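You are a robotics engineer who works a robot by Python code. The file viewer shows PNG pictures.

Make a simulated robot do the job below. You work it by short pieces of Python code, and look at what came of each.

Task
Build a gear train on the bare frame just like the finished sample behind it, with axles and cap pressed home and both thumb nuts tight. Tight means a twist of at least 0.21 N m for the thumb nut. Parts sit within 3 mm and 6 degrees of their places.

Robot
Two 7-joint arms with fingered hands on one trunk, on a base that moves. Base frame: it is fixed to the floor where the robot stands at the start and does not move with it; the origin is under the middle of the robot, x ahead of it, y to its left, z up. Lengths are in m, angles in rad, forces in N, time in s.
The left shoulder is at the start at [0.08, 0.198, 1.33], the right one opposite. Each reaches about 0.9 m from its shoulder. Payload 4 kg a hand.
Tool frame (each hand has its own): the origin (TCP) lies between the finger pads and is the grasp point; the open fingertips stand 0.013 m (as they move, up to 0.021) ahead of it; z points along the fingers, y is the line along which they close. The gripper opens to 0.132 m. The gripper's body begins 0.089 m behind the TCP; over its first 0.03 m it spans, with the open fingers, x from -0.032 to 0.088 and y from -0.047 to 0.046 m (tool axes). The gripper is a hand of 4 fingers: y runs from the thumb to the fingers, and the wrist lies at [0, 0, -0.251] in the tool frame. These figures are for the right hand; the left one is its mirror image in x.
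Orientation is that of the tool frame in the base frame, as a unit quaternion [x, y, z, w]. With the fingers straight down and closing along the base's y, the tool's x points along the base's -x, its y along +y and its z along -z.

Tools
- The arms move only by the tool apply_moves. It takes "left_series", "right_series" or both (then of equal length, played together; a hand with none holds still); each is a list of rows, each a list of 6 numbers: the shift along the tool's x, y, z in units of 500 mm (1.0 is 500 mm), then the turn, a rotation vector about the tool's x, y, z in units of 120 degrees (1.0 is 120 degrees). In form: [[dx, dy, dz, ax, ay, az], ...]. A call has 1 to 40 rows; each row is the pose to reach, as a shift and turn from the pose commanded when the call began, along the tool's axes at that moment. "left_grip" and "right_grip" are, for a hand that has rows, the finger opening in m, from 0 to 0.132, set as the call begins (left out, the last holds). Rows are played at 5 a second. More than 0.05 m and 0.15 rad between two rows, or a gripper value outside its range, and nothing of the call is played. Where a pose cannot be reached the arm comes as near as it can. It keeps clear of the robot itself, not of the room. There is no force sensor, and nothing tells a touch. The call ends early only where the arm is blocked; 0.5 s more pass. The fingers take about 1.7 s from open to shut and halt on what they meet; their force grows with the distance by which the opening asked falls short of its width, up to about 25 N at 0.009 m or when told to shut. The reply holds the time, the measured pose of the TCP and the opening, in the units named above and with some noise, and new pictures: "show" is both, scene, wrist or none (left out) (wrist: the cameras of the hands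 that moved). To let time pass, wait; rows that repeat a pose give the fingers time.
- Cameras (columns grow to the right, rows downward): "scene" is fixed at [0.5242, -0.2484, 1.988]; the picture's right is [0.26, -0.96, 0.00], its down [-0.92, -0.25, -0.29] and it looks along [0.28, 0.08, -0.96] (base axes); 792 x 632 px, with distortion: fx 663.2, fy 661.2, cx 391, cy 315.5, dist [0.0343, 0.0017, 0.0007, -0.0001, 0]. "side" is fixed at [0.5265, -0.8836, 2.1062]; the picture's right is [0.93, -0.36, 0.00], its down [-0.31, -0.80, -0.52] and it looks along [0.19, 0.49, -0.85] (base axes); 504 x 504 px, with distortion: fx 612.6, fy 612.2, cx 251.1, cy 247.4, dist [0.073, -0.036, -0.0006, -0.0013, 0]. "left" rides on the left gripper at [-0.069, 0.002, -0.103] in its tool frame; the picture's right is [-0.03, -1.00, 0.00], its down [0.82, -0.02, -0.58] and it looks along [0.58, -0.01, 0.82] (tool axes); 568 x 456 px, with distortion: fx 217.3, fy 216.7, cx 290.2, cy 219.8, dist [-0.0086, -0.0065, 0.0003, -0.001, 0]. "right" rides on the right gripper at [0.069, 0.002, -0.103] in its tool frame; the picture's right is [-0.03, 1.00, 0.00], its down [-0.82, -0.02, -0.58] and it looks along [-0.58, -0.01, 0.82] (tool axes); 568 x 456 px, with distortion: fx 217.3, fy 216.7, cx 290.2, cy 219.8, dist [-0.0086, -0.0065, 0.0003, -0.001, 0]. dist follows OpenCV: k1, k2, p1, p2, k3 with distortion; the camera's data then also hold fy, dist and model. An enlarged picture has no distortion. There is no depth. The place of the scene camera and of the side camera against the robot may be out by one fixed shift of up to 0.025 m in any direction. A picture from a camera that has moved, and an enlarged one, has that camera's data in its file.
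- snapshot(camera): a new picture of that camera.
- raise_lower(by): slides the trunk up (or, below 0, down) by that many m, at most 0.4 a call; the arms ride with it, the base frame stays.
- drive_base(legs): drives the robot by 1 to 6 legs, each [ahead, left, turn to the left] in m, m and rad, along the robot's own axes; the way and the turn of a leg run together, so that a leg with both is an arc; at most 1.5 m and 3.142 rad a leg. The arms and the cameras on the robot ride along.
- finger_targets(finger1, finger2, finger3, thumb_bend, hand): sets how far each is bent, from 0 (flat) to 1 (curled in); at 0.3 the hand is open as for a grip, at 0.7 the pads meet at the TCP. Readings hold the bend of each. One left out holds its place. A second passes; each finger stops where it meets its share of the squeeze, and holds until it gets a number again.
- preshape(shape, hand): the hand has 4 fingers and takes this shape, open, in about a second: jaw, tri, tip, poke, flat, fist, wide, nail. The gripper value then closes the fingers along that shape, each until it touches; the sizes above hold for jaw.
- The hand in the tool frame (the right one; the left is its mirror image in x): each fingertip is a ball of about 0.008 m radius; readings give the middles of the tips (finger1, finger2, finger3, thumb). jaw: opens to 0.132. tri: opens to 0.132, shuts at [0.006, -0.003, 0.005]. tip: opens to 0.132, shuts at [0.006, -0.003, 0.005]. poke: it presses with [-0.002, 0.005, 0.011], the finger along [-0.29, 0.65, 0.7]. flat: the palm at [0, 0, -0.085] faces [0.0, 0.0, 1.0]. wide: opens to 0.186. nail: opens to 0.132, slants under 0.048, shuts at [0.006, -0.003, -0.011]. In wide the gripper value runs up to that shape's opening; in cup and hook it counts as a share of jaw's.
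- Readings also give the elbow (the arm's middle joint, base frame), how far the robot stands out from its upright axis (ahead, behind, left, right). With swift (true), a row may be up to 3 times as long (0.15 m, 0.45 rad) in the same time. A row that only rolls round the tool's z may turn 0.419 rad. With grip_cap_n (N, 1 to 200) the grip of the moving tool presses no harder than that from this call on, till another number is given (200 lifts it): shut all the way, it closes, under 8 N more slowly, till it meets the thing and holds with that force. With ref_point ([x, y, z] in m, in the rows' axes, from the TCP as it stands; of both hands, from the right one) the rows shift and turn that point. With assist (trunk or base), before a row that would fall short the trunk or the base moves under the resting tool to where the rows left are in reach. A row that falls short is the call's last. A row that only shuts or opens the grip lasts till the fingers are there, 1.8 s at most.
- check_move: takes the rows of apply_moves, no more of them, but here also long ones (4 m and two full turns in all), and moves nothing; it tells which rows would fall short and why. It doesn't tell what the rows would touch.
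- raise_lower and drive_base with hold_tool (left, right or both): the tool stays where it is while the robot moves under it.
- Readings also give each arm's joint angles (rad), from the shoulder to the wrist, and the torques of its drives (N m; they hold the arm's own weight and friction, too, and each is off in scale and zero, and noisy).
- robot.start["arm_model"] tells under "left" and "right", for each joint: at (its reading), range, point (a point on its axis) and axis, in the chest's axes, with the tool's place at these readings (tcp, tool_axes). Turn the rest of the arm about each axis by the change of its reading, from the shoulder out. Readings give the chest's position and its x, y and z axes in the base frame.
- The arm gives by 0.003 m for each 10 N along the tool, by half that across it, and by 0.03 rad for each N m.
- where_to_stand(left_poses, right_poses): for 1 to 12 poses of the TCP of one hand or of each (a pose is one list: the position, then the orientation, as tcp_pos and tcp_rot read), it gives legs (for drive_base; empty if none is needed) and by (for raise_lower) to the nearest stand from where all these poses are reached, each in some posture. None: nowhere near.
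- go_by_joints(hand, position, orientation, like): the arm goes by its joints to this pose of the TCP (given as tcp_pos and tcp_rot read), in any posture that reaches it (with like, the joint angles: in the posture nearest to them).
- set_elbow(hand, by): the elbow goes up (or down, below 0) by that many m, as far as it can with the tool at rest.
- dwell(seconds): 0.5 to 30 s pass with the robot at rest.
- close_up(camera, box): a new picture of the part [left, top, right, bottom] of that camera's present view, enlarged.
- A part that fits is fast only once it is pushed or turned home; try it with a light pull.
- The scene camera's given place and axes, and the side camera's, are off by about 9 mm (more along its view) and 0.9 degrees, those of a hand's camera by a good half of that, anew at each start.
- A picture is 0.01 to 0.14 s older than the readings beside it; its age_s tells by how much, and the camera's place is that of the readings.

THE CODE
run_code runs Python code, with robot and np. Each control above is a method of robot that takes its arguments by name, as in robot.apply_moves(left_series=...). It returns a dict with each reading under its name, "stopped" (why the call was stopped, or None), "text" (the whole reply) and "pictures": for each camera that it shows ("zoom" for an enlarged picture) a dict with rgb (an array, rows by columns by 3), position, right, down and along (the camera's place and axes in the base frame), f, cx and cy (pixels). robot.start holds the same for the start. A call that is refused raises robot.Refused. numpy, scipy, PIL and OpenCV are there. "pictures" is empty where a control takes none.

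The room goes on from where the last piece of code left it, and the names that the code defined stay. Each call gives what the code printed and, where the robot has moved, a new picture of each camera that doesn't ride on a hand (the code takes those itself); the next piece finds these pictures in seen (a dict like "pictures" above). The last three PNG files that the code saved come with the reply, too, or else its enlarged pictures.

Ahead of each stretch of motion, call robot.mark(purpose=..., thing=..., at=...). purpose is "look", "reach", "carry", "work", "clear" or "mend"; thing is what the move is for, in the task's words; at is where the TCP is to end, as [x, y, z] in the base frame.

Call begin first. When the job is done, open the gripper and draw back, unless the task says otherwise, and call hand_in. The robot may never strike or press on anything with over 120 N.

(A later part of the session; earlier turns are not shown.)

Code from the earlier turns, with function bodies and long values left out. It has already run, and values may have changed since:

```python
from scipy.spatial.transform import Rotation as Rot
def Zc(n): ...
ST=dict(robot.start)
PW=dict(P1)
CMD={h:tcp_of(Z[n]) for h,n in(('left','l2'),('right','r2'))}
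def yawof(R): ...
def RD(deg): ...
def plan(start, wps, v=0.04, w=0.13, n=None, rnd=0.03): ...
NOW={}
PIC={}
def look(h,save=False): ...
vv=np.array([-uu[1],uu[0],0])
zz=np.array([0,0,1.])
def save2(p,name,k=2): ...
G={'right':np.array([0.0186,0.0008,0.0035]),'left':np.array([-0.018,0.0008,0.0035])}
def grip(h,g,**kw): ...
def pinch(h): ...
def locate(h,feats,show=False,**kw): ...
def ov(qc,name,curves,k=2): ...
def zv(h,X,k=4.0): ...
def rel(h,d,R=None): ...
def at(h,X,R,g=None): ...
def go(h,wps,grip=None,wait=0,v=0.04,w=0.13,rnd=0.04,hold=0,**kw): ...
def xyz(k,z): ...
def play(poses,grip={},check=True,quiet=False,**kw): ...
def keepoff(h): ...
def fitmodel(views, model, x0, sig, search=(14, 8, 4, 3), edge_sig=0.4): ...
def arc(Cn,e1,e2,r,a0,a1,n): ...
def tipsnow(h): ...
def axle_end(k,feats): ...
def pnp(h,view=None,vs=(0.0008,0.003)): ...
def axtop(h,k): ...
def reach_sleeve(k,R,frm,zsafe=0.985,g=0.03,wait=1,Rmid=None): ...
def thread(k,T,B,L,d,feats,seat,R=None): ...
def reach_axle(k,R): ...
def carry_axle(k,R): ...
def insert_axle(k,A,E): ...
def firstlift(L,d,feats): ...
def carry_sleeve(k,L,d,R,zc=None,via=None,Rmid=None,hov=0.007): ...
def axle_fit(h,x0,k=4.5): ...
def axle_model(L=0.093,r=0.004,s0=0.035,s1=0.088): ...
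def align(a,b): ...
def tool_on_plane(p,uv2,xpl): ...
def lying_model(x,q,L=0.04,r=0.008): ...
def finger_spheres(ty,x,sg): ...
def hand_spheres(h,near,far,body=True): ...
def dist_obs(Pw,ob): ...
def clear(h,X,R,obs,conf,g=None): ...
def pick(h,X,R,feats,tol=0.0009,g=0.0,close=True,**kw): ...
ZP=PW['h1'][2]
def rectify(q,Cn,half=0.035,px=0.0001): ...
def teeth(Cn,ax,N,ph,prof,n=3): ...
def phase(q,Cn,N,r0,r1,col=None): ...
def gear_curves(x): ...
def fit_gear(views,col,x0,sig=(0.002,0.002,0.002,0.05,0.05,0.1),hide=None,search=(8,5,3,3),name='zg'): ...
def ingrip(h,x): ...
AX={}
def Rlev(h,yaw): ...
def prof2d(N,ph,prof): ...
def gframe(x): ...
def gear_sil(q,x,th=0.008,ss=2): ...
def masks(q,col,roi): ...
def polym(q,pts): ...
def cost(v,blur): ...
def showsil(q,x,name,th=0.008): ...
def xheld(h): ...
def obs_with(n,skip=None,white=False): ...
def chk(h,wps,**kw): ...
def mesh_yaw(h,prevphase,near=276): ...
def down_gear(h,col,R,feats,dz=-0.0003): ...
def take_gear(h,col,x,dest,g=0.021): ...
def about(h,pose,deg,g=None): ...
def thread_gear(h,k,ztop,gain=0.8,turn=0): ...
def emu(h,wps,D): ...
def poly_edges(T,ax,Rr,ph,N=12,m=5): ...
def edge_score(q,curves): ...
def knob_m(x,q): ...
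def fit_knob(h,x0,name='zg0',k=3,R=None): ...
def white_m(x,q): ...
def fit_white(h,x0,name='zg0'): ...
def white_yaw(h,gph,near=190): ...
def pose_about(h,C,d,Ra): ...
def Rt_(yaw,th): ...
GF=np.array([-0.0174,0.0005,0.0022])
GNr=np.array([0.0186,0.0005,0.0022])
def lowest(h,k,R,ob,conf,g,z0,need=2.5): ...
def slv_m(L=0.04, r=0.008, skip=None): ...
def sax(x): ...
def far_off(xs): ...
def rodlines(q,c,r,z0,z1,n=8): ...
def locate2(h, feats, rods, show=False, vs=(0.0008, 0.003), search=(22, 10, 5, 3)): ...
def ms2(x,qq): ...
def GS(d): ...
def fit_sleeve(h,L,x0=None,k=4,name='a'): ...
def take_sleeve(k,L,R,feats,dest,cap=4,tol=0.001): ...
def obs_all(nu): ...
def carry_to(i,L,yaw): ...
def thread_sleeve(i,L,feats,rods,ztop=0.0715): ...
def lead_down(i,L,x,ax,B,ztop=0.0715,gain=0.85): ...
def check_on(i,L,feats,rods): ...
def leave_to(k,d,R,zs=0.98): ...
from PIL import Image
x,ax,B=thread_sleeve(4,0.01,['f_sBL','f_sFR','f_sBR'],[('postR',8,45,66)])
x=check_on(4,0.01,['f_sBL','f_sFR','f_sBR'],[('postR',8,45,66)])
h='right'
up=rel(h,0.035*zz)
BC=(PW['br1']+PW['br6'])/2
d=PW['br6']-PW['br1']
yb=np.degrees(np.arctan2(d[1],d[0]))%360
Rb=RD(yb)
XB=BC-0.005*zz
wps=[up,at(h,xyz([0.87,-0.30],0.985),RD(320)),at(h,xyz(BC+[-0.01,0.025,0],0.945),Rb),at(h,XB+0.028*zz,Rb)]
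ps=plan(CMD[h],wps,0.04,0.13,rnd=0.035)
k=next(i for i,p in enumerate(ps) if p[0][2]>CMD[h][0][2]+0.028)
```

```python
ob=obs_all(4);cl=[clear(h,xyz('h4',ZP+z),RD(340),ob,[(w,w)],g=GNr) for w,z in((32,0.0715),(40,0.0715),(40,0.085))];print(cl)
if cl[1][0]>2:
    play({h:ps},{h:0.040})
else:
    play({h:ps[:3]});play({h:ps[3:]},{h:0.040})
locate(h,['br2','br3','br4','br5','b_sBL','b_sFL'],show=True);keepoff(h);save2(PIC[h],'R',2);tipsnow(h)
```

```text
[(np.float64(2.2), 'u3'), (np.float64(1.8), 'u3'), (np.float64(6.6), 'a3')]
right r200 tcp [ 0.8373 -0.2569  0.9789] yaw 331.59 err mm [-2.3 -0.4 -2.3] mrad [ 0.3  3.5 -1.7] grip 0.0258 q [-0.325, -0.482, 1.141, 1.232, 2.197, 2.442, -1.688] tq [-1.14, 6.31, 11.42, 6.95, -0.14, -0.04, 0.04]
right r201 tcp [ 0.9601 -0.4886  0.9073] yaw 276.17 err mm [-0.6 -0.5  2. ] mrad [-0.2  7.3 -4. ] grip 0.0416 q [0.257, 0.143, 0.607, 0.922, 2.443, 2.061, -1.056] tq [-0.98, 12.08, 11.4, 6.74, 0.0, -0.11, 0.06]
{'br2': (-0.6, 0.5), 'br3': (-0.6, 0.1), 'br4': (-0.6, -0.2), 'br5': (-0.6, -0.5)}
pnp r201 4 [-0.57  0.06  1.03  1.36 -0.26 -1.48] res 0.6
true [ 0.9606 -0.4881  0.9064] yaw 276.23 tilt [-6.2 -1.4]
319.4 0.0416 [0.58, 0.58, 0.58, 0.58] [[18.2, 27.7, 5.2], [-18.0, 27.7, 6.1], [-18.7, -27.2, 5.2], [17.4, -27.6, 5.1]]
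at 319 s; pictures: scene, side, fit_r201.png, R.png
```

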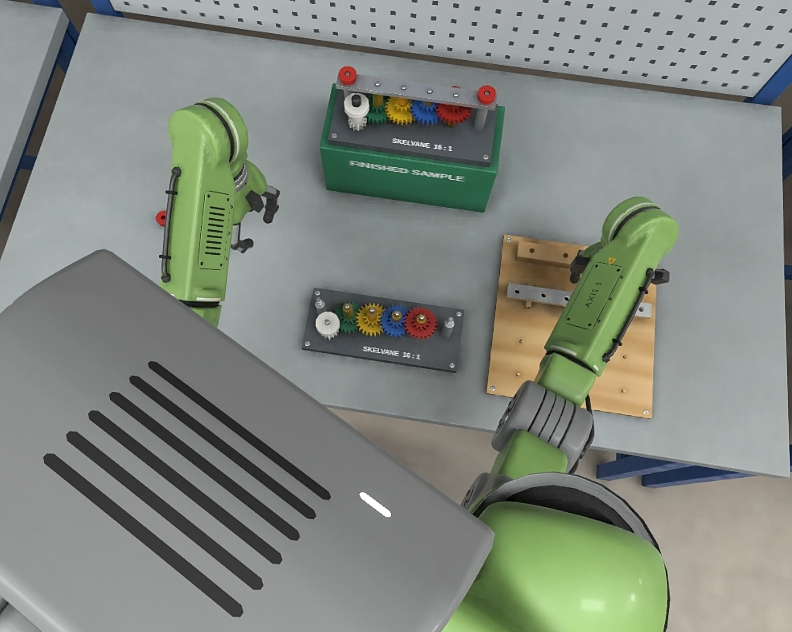

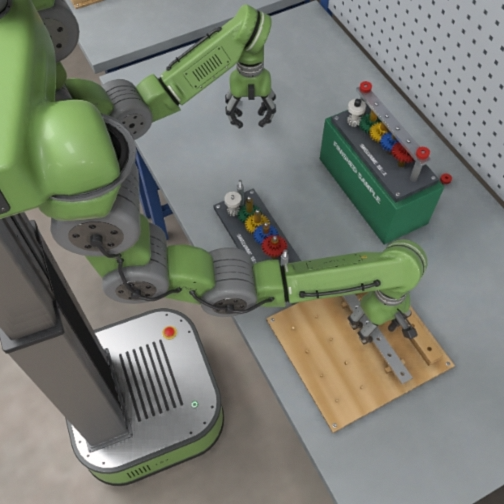

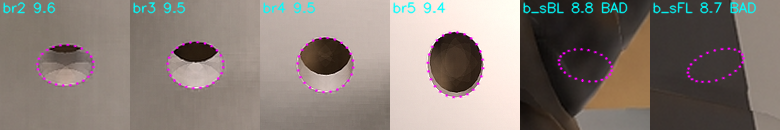

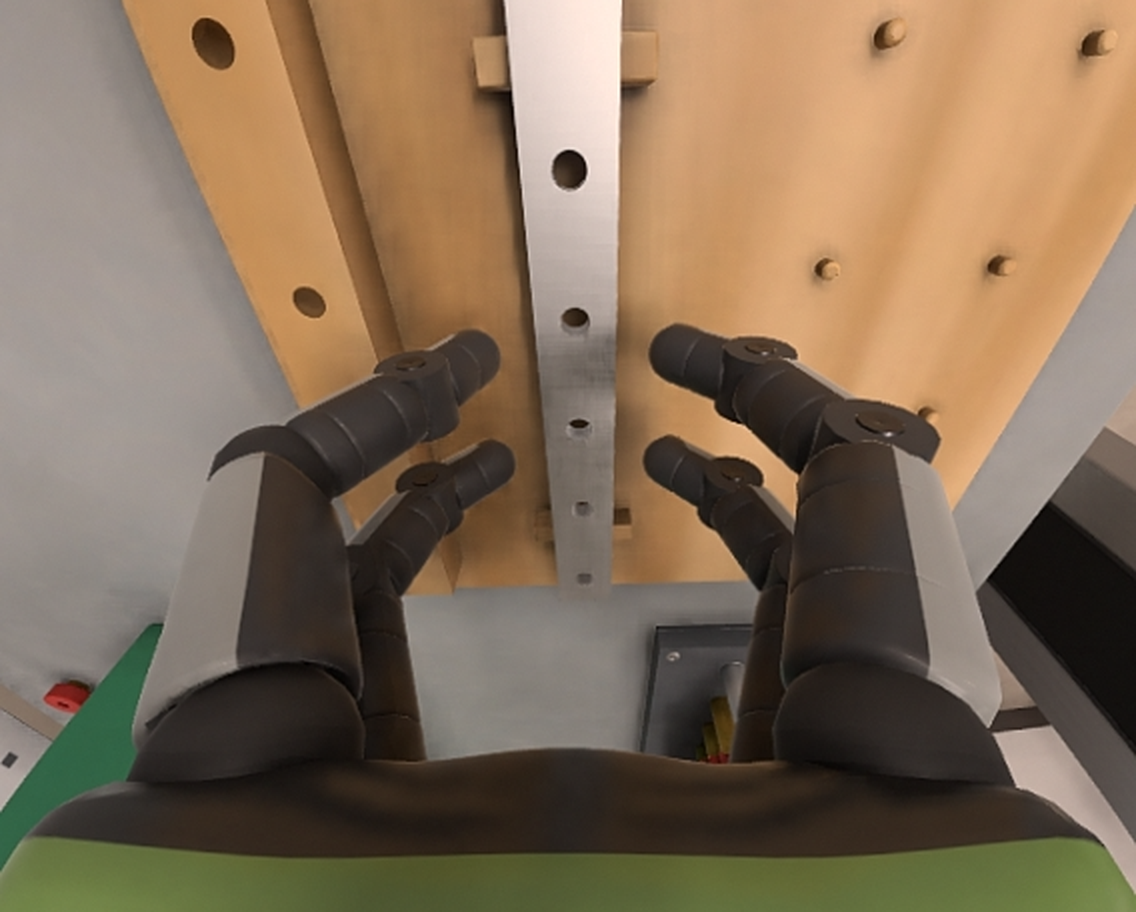

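```python
look('left');locate2('left',['f_sBL','f_sBR'],[('postL',8,10,60)])
q=zv('left',xyz('h2',ZP+0.05),3.0)
cs=[arc(xyz('h%d'%i,ZP+0.07),np.array([1.,0,0]),np.array([0,1.,0]),0.008,0,2*np.pi,30) for i in range(1,5)]+[arc(xyz(k,ZP+0.0705),np.array([1.,0,0]),np.array([0,1.,0]),0.008,0,2*np.pi,30) for k in('postL','postR')]
ov(q,'a',cs)
r=robot.close_up(camera='side',box=[205,165,315,275]);Image.fromarray(r['pictures']['zoom']['rgb']).resize((900,900),Image.LANCZOS).save('b.png')
r=robot.close_up(camera='side',box=[330,75,450,195]);Image.fromarray(r['pictures']['zoom']['rgb']).resize((900,900),Image.LANCZOS).save('c.png')
```

```text
{'f_sBL': (-0.8, -0.7)}
pnp l202 1 [ 0.22 -0.29  0.02  1.24  0.95 -0.03] res 0.1
locate2 left [ 0.21 -0.28  0.09  1.26  1.02 -0.22] px res [np.float64(0.0)] [0.8966 0.0739 1.0022]
at 319 s; pictures: a.png, b.png, c.png
```

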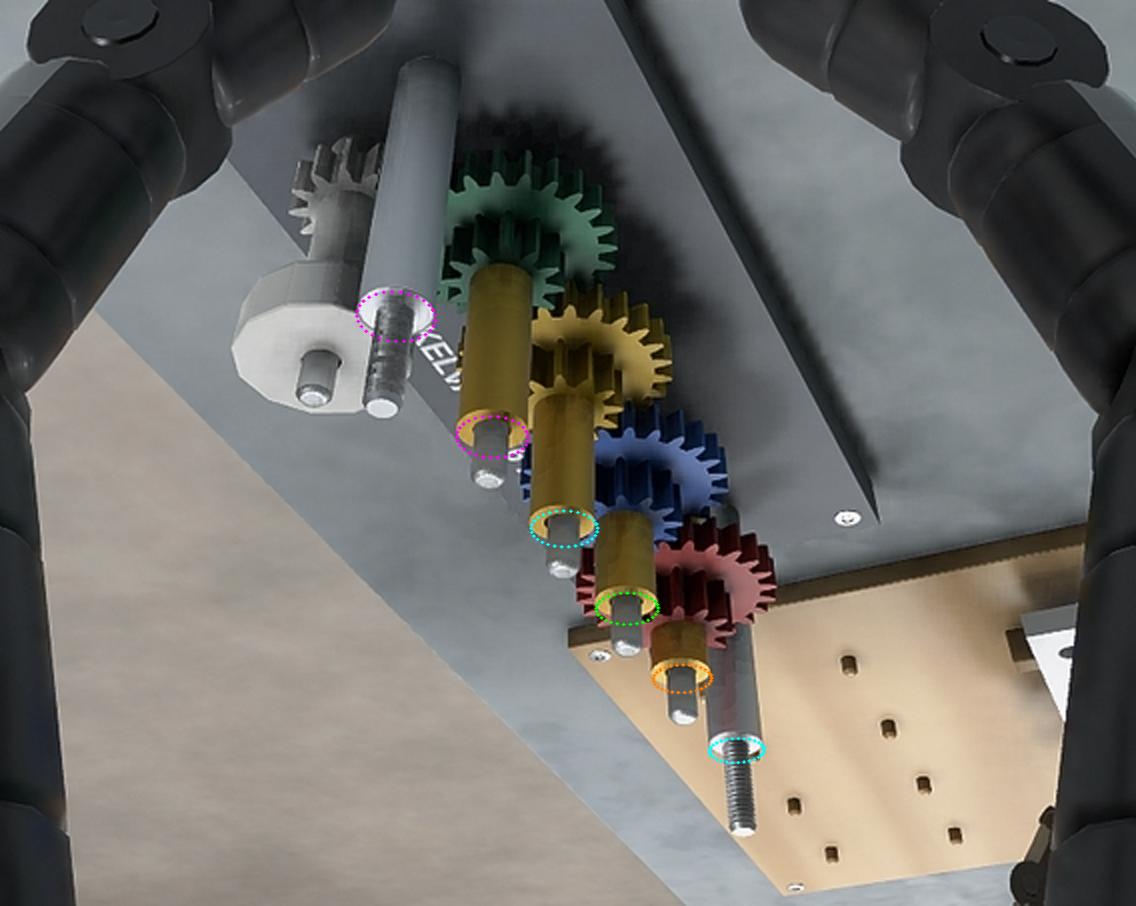

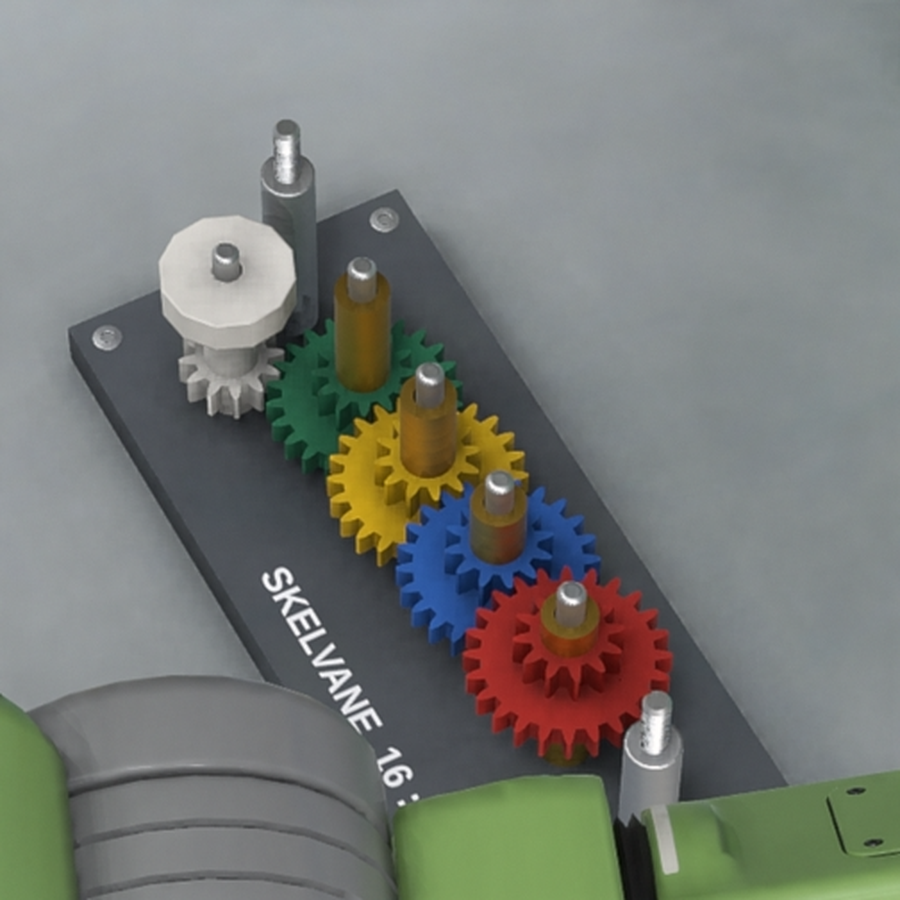

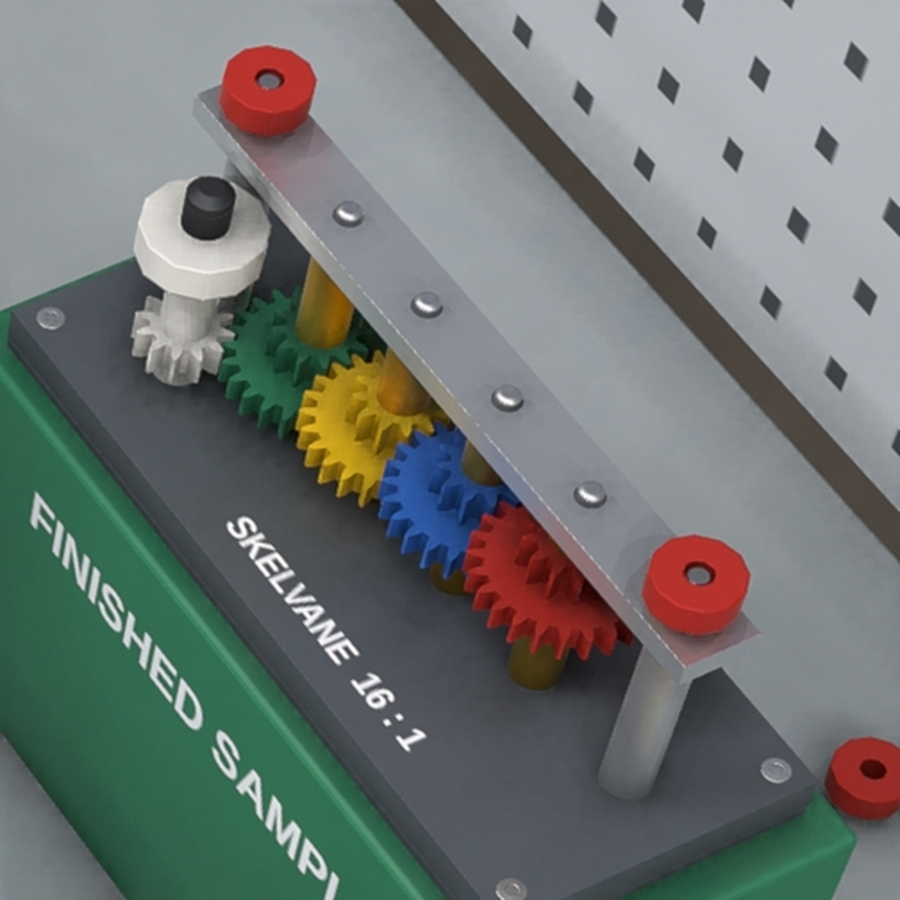

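```python
go(h,[at(h,XB+0.012*zz,Rb),at(h,XB,Rb)],v=0.014,rnd=0.01)
locate(h,['br2','br3','br4','br5'],show=True);keepoff(h);print('miss',(NOW[h][1].T@(XB-pinch(h))*1000).round(2));save2(PIC[h],'R',2)
```

```text
right r203 tcp [ 0.9604 -0.4878  0.8763] yaw 276.25 err mm [ 0.3 -1.3  0.3] mrad [-3.3  5.8 -2.5] grip 0.0416 q [0.253, 0.18, 0.52, 0.89, 2.506, 1.941, -0.988] tq [-0.85, 12.75, 10.8, 6.34, 0.01, -0.09, 0.04]
{'br2': (-0.4, -0.4), 'br3': (-0.3, -0.7), 'br4': (-0.4, -0.8), 'br5': (-0.4, -1.0)}
pnp r203 4 [-0.43  0.66  0.91  0.73 -0.12 -0.98] res 0.7
true [ 0.9608 -0.4867  0.8759] yaw 276.29 tilt [-5.1 -4. ]
miss [-0.41  0.7  -1.21]
at 321 s; pictures: scene, side, fit_r203.png, R.png
```

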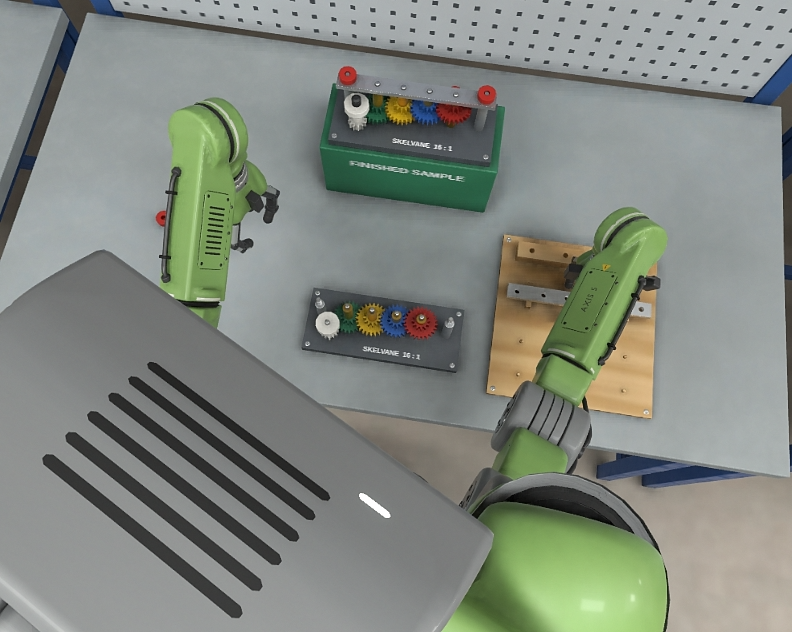

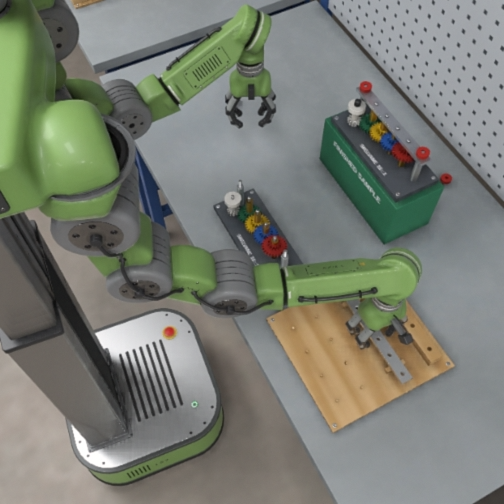

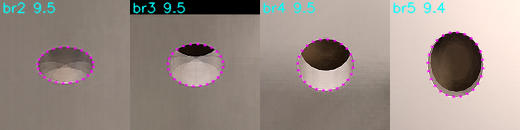

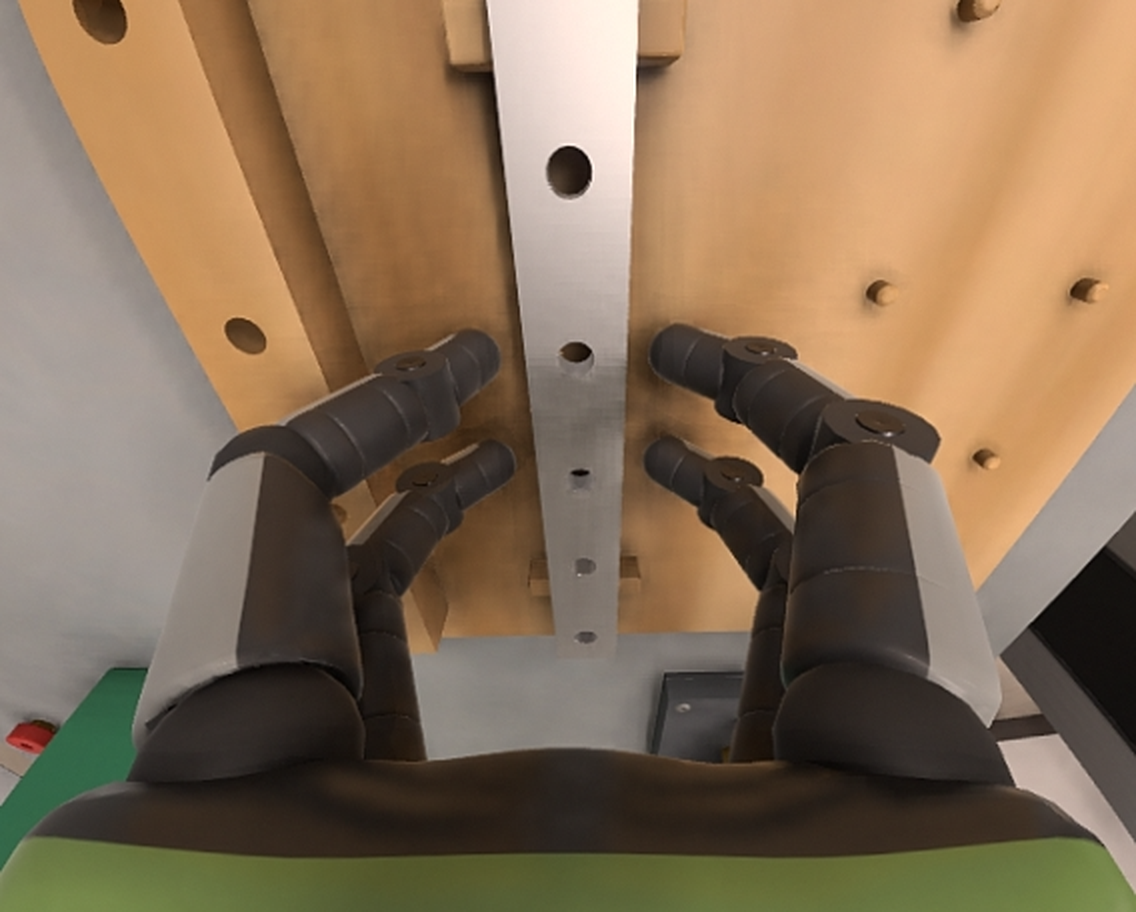

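```python
e=XB-pinch(h)
go(h,[rel(h,np.r_[0.7*e[:2],0.003])])
locate(h,['br2','br3','br4','br5']);keepoff(h);print(NOW[h][0])
tq_free=np.array(ST['right_joint torques'])
assert abs(NOW[h][0][2]-0.8793)<0.0016
grip(h,0.016,grip_cap_n=12);tipsnow(h)
robot.mark(purpose='carry',thing='bridge',at=[0.8283,-0.1695,ZP+0.078])
play({h:[CMD[h]]*2+[rel(h,0.002*zz),rel(h,0.007*zz)]});tipsnow(h);save2(PIC[h],'R',2)
```

```text
right r204 tcp [ 0.9603 -0.4866  0.8798] yaw 276.21 err mm [ 0.7 -0.4  0.8] mrad [-3.   4.9 -3.2] grip 0.0416 q [0.253, 0.173, 0.529, 0.897, 2.501, 1.951, -0.993] tq [-0.87, 12.36, 11.2, 6.57, -0.16, -0.01, -0.04]
{'br2': (-0.6, 0.8), 'br3': (-0.5, 0.2), 'br4': (-0.5, -0.2), 'br5': (-0.5, -0.7)}
pnp r204 4 [-0.48 -0.03  1.43  0.76 -0.1  -1.08] res 0.5
true [ 0.9607 -0.4859  0.8786] yaw 276.26 tilt [-4.1 -3.6]
[ 0.9607 -0.4859  0.8786]
right r205 tcp [ 0.9603 -0.4869  0.8794] yaw 276.24 err mm [ 0.7 -0.6  0.4] mrad [-3.2  5.6 -2.7] grip 0.0236 q [0.253, 0.175, 0.529, 0.895, 2.501, 1.951, -0.993] tq [-0.61, 12.83, 11.51, 6.81, -0.08, -0.01, -0.02]
322.3 0.0236 [0.64, 0.64, 0.64, 0.63] [[18.2, 19.0, 4.4], [-17.9, 18.9, 4.3], [-18.2, -18.2, 5.2], [18.2, -18.1, 4.8]]
right r206 tcp [ 0.9586 -0.4873  0.8862] yaw 276.26 err mm [-1.  -1.1  0.2] mrad [-3.   5.2 -2.4] grip 0.0233 q [0.253, 0.162, 0.55, 0.908, 2.485, 1.979, -1.009] tq [-0.67, 13.03, 11.33, 6.39, -0.05, -0.01, -0.01]
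323.6 0.0233 [0.64, 0.64, 0.64, 0.63] [[18.2, 19.0, 4.4], [-17.9, 18.9, 4.3], [-18.2, -18.2, 5.2], [18.2, -18.1, 4.8]]
at 324 s; pictures: scene, side, R.png
```

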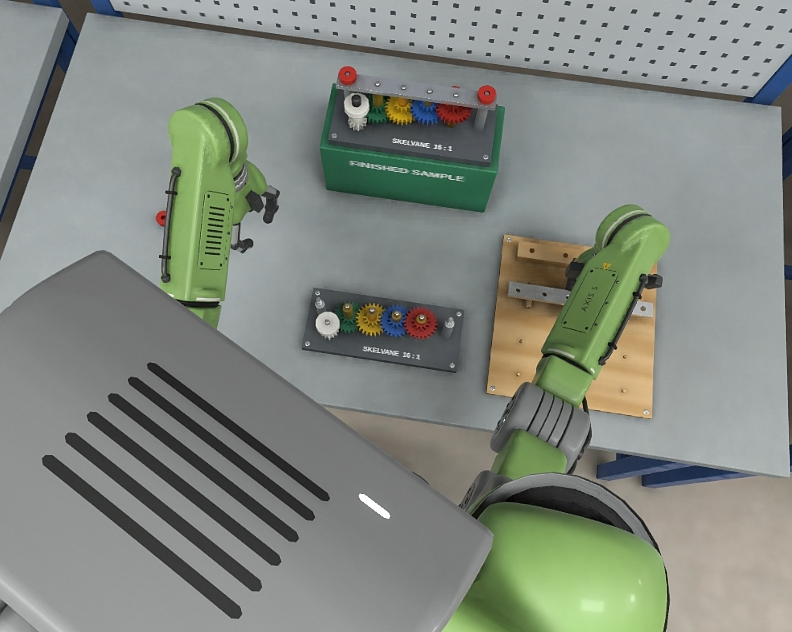

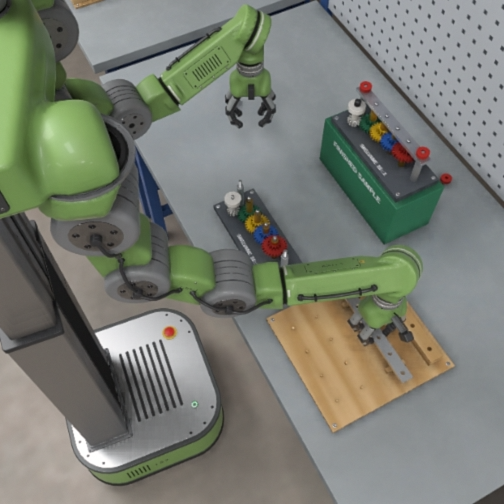

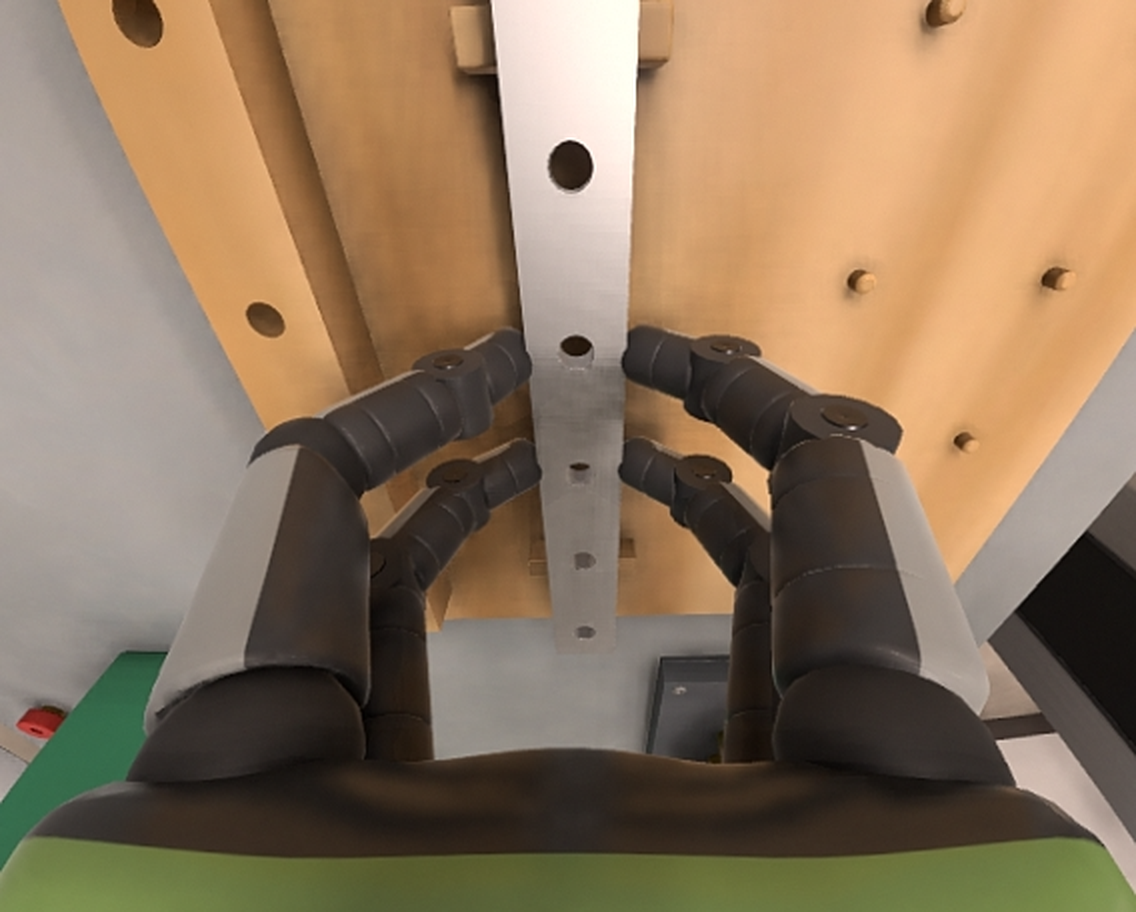

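```python
ub=(PW['br6']-PW['br1']);ub[2]=0;ub/=np.linalg.norm(ub)
print([((PW['br%d'%i]-BC)@ub*1000).round(2) for i in range(1,7)],[((PW['br%d'%i]-BC)@np.cross(zz,ub)*1000).round(2) for i in range(1,7)],[PW['br%d'%i][2].round(4) for i in range(1,7)])
FC=(PW['postL']+PW['postR'])/2;uf=PW['postR']-PW['postL'];uf[2]=0;uf/=np.linalg.norm(uf)
print([((PW[k]-FC)@uf*1000).round(2) for k in('postL','t1','t2','t3','t4','postR')],[((PW[k]-FC)@np.cross(zz,uf)*1000).round(2) for k in('postL','t1','t2','t3','t4','postR')],np.degrees(np.arctan2(uf[1],uf[0]))%360)
HS=np.array([-108.1,-61.55,-20.52,20.52,61.55,108.1])/1000
def brR(x):return Rot.from_euler('ZYX',x[3:6]).as_matrix()
def br_model(x,q):
    R=brR(x);e1,e2,e3=R.T;C=x[:3];out=[]
    for it in q['items']:
        if it[0]=='h':out.append(arc(C+HS[it[1]]*e1,e1,e2,0.0047,0,2*np.pi,40))
        elif it[0]=='e':out.append(C+np.outer(np.linspace(it[2],it[3],20),e1)+it[1]*BW/2*e2-(it[4] if len(it)>4 else 0)*e3)
        elif it[0]=='n':out.append(C+it[1]*BL/2*e1+np.outer(np.linspace(-0.011,0.011,16),e2)-(it[2] if len(it)>2 else 0)*e3)
    return out
BW=0.026;BL=0.246
def br_views(h,x,spec):
    V=[]
    for s,k,items in spec:
        q=zv(h,x[:3]+s*brR(x)[:,0],k);q['items']=items;V.append(q)
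    return V
SPR=[(0.06,4,[('h',4),('e',1,0.045,0.075),('e',-1,0.045,0.075)]),(0.0,4,[('h',3),('h',2),('e',1,-0.008,0.008),('e',-1,-0.008,0.008)]),(-0.08,5,[('h',1),('h',0),('e',1,-0.118,-0.04),('e',-1,-0.118,-0.04)])]
locate(h,['b_sBL','b_sFL','f_sBL'],show=True)
x0=np.r_[pinch(h)+0.0035*zz,np.radians(yawof(NOW[h][1])),0,0]
V=br_views(h,x0,SPR)
xb,e=fitmodel(V,br_model,x0,np.array([0.002,0.002,0.002,0.02,0.02,0.02]),search=(14,8,4,3));print(xb[:3],np.degrees(xb[3:]),e)
for q,n in zip(V,'abc'):ov(q,n,br_model(xb,q))
print('tool',NOW[h][1].T@(xb[:3]-NOW[h][0])*1000,np.degrees(Rot.from_matrix(NOW[h][1].T@brR(xb)@np.diag([1,-1,-1])).as_rotvec()))
```

```text
[np.float64(-108.09), np.float64(-61.58), np.float64(-20.58), np.float64(20.51), np.float64(61.54), np.float64(108.09)] [np.float64(-0.0), np.float64(0.01), np.float64(0.03), np.float64(0.02), np.float64(0.02), np.float64(-0.0)] [np.float64(0.8799), np.float64(0.8799), np.float64(0.8799), np.float64(0.8799), np.float64(0.8799), np.float64(0.8799)]
[np.float64(-108.11), np.float64(-61.56), np.float64(-20.56), np.float64(20.49), np.float64(61.53), np.float64(108.11)] [np.float64(-0.0), np.float64(-0.01), np.float64(0.01), np.float64(0.06), np.float64(0.12), np.float64(0.0)] 276.34604422592156
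{}
pnp r206 0 [0. 0. 0. 0. 0. 0.] res None
true [ 0.9586 -0.4873  0.8862] yaw 276.26 tilt [-5.2 -3. ]
[ 0.9575 -0.4884  0.8881] [276.1174   0.3276   0.2023] 0.2344010259549809
tool [ 0.9982  1.1973 -1.9013] [ 0.5185 -0.465   0.14  ]
at 324 s; pictures: a.png, b.png, c.png
```

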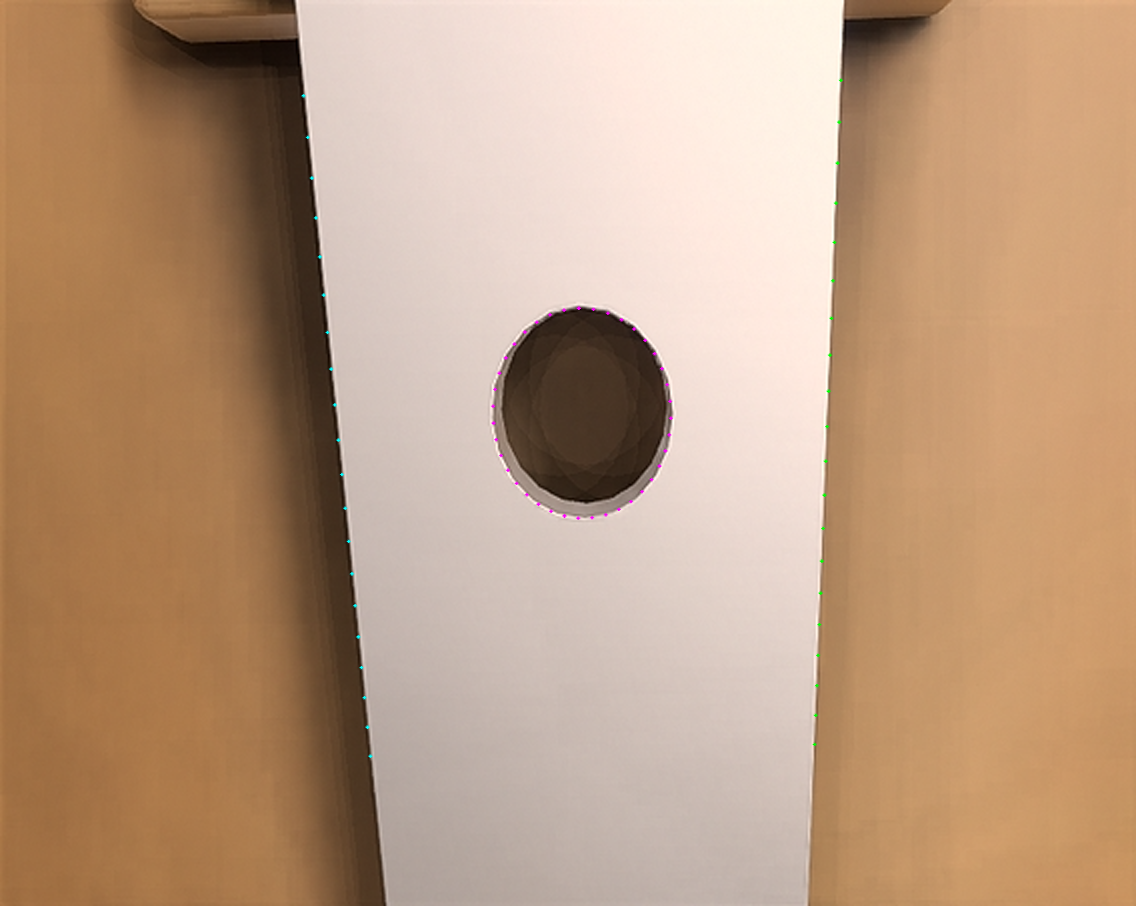

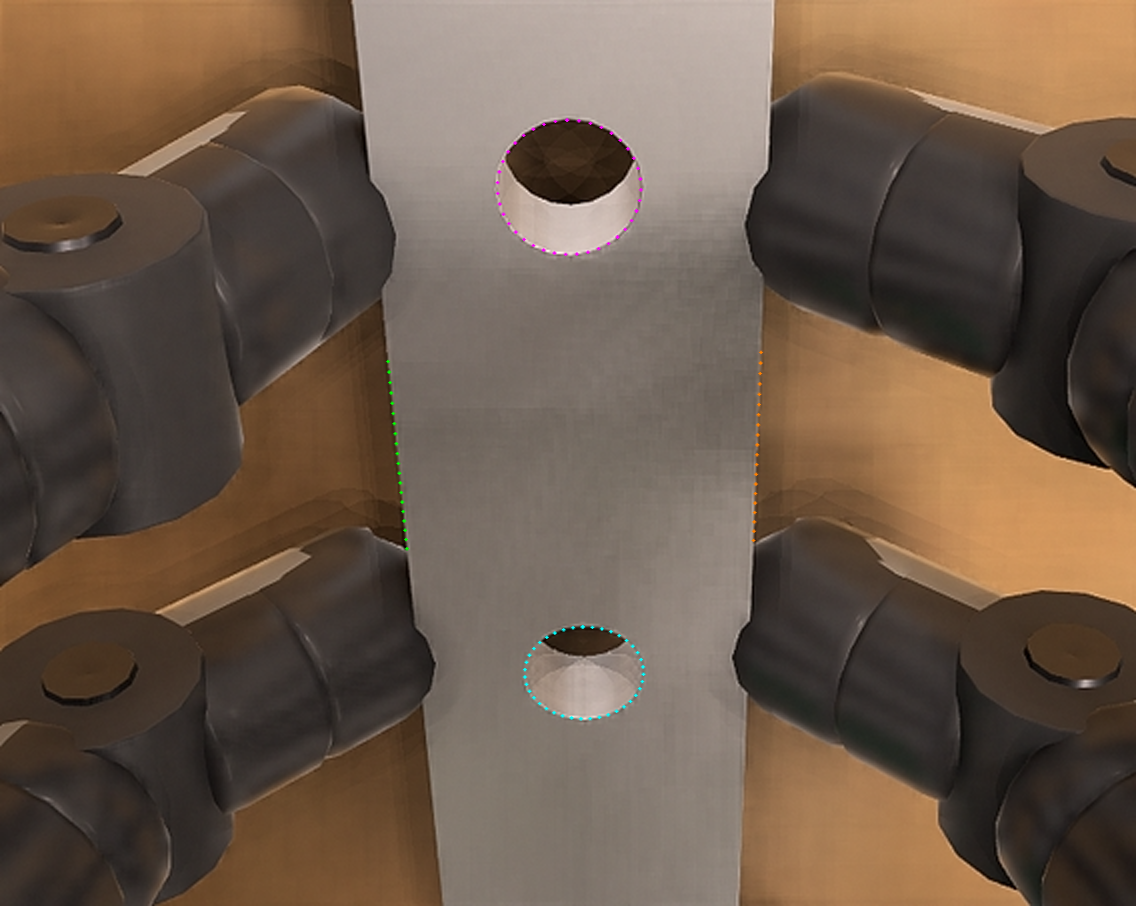

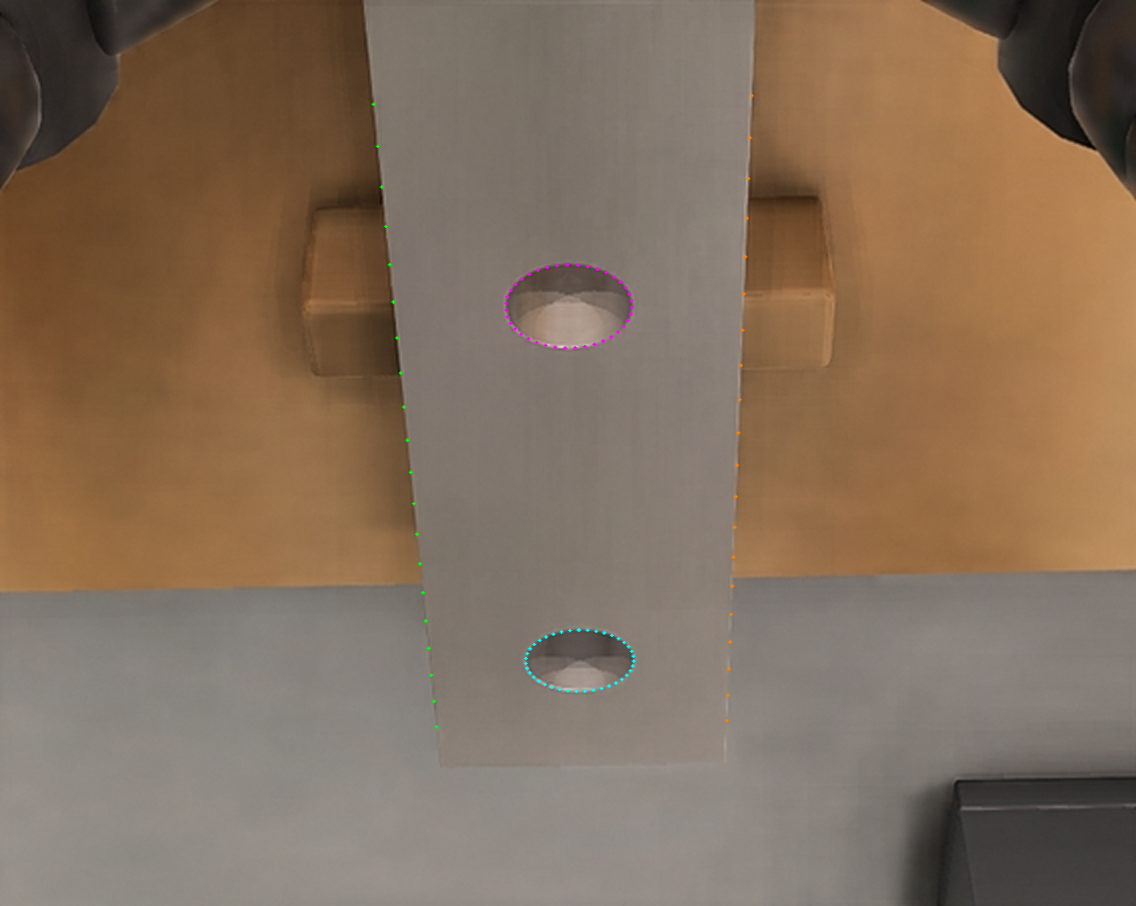

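```python
keepoff(h)
def br_keep(x):
    global BT
    P,R=NOW['right'];BT=(R.T@(x[:3]-P),R.T@brR(x));G['right']=BT[0];keepoff('right');print('bridge in tool',(BT[0]*1000).round(2),np.degrees(Rot.from_matrix(BT[1]@np.diag([1,-1,-1])).as_rotvec()).round(2))
def br_pred():
    P,R=NOW['right'];return np.r_[P+R@BT[0],Rot.from_matrix(R@BT[1]).as_euler('ZYX')]
br_keep(xb)
YF=np.arctan2(uf[1],uf[0]);RF=Rot.from_euler('z',YF).as_matrix();Rp=RF@BT[1].T
pn=pinch(h)
wps=[at(h,xyz(pn,0.955),CMD[h][1]),at(h,xyz(pn+(FC-pn)*0.25+0.012*vv,0.995),Rp),at(h,xyz(FC,0.995),Rp),at(h,xyz(FC,0.9586+0.008+0.005),Rp)]
print(chk(h,wps))
go(h,wps,v=0.035,rnd=0.04);tipsnow(h);save2(PIC[h],'R',2)
look('left');save2(PIC['left'],'L',2)
```

```text
bridge in tool [ 1.   1.2 -1.9] [ 0.52 -0.47  0.14]
(14, 'every row is in reach')
right r207 tcp [ 0.8331 -0.1668  0.9704] yaw 276.10 err mm [2.7 0.4 0.9] mrad [ 0.6 -0.8 -6.8] grip 0.0235 q [-0.553, -0.22, 0.827, 1.326, 2.133, 2.525, -0.557] tq [-0.12, 8.3, 11.03, 6.67, -0.09, 0.01, -0.04]
327.7 0.0235 [0.64, 0.64, 0.64, 0.63] [[18.2, 19.0, 4.4], [-17.9, 18.9, 4.3], [-18.2, -18.2, 5.2], [18.2, -18.1, 4.8]]
at 328 s; pictures: scene, side, R.png, L.png
```

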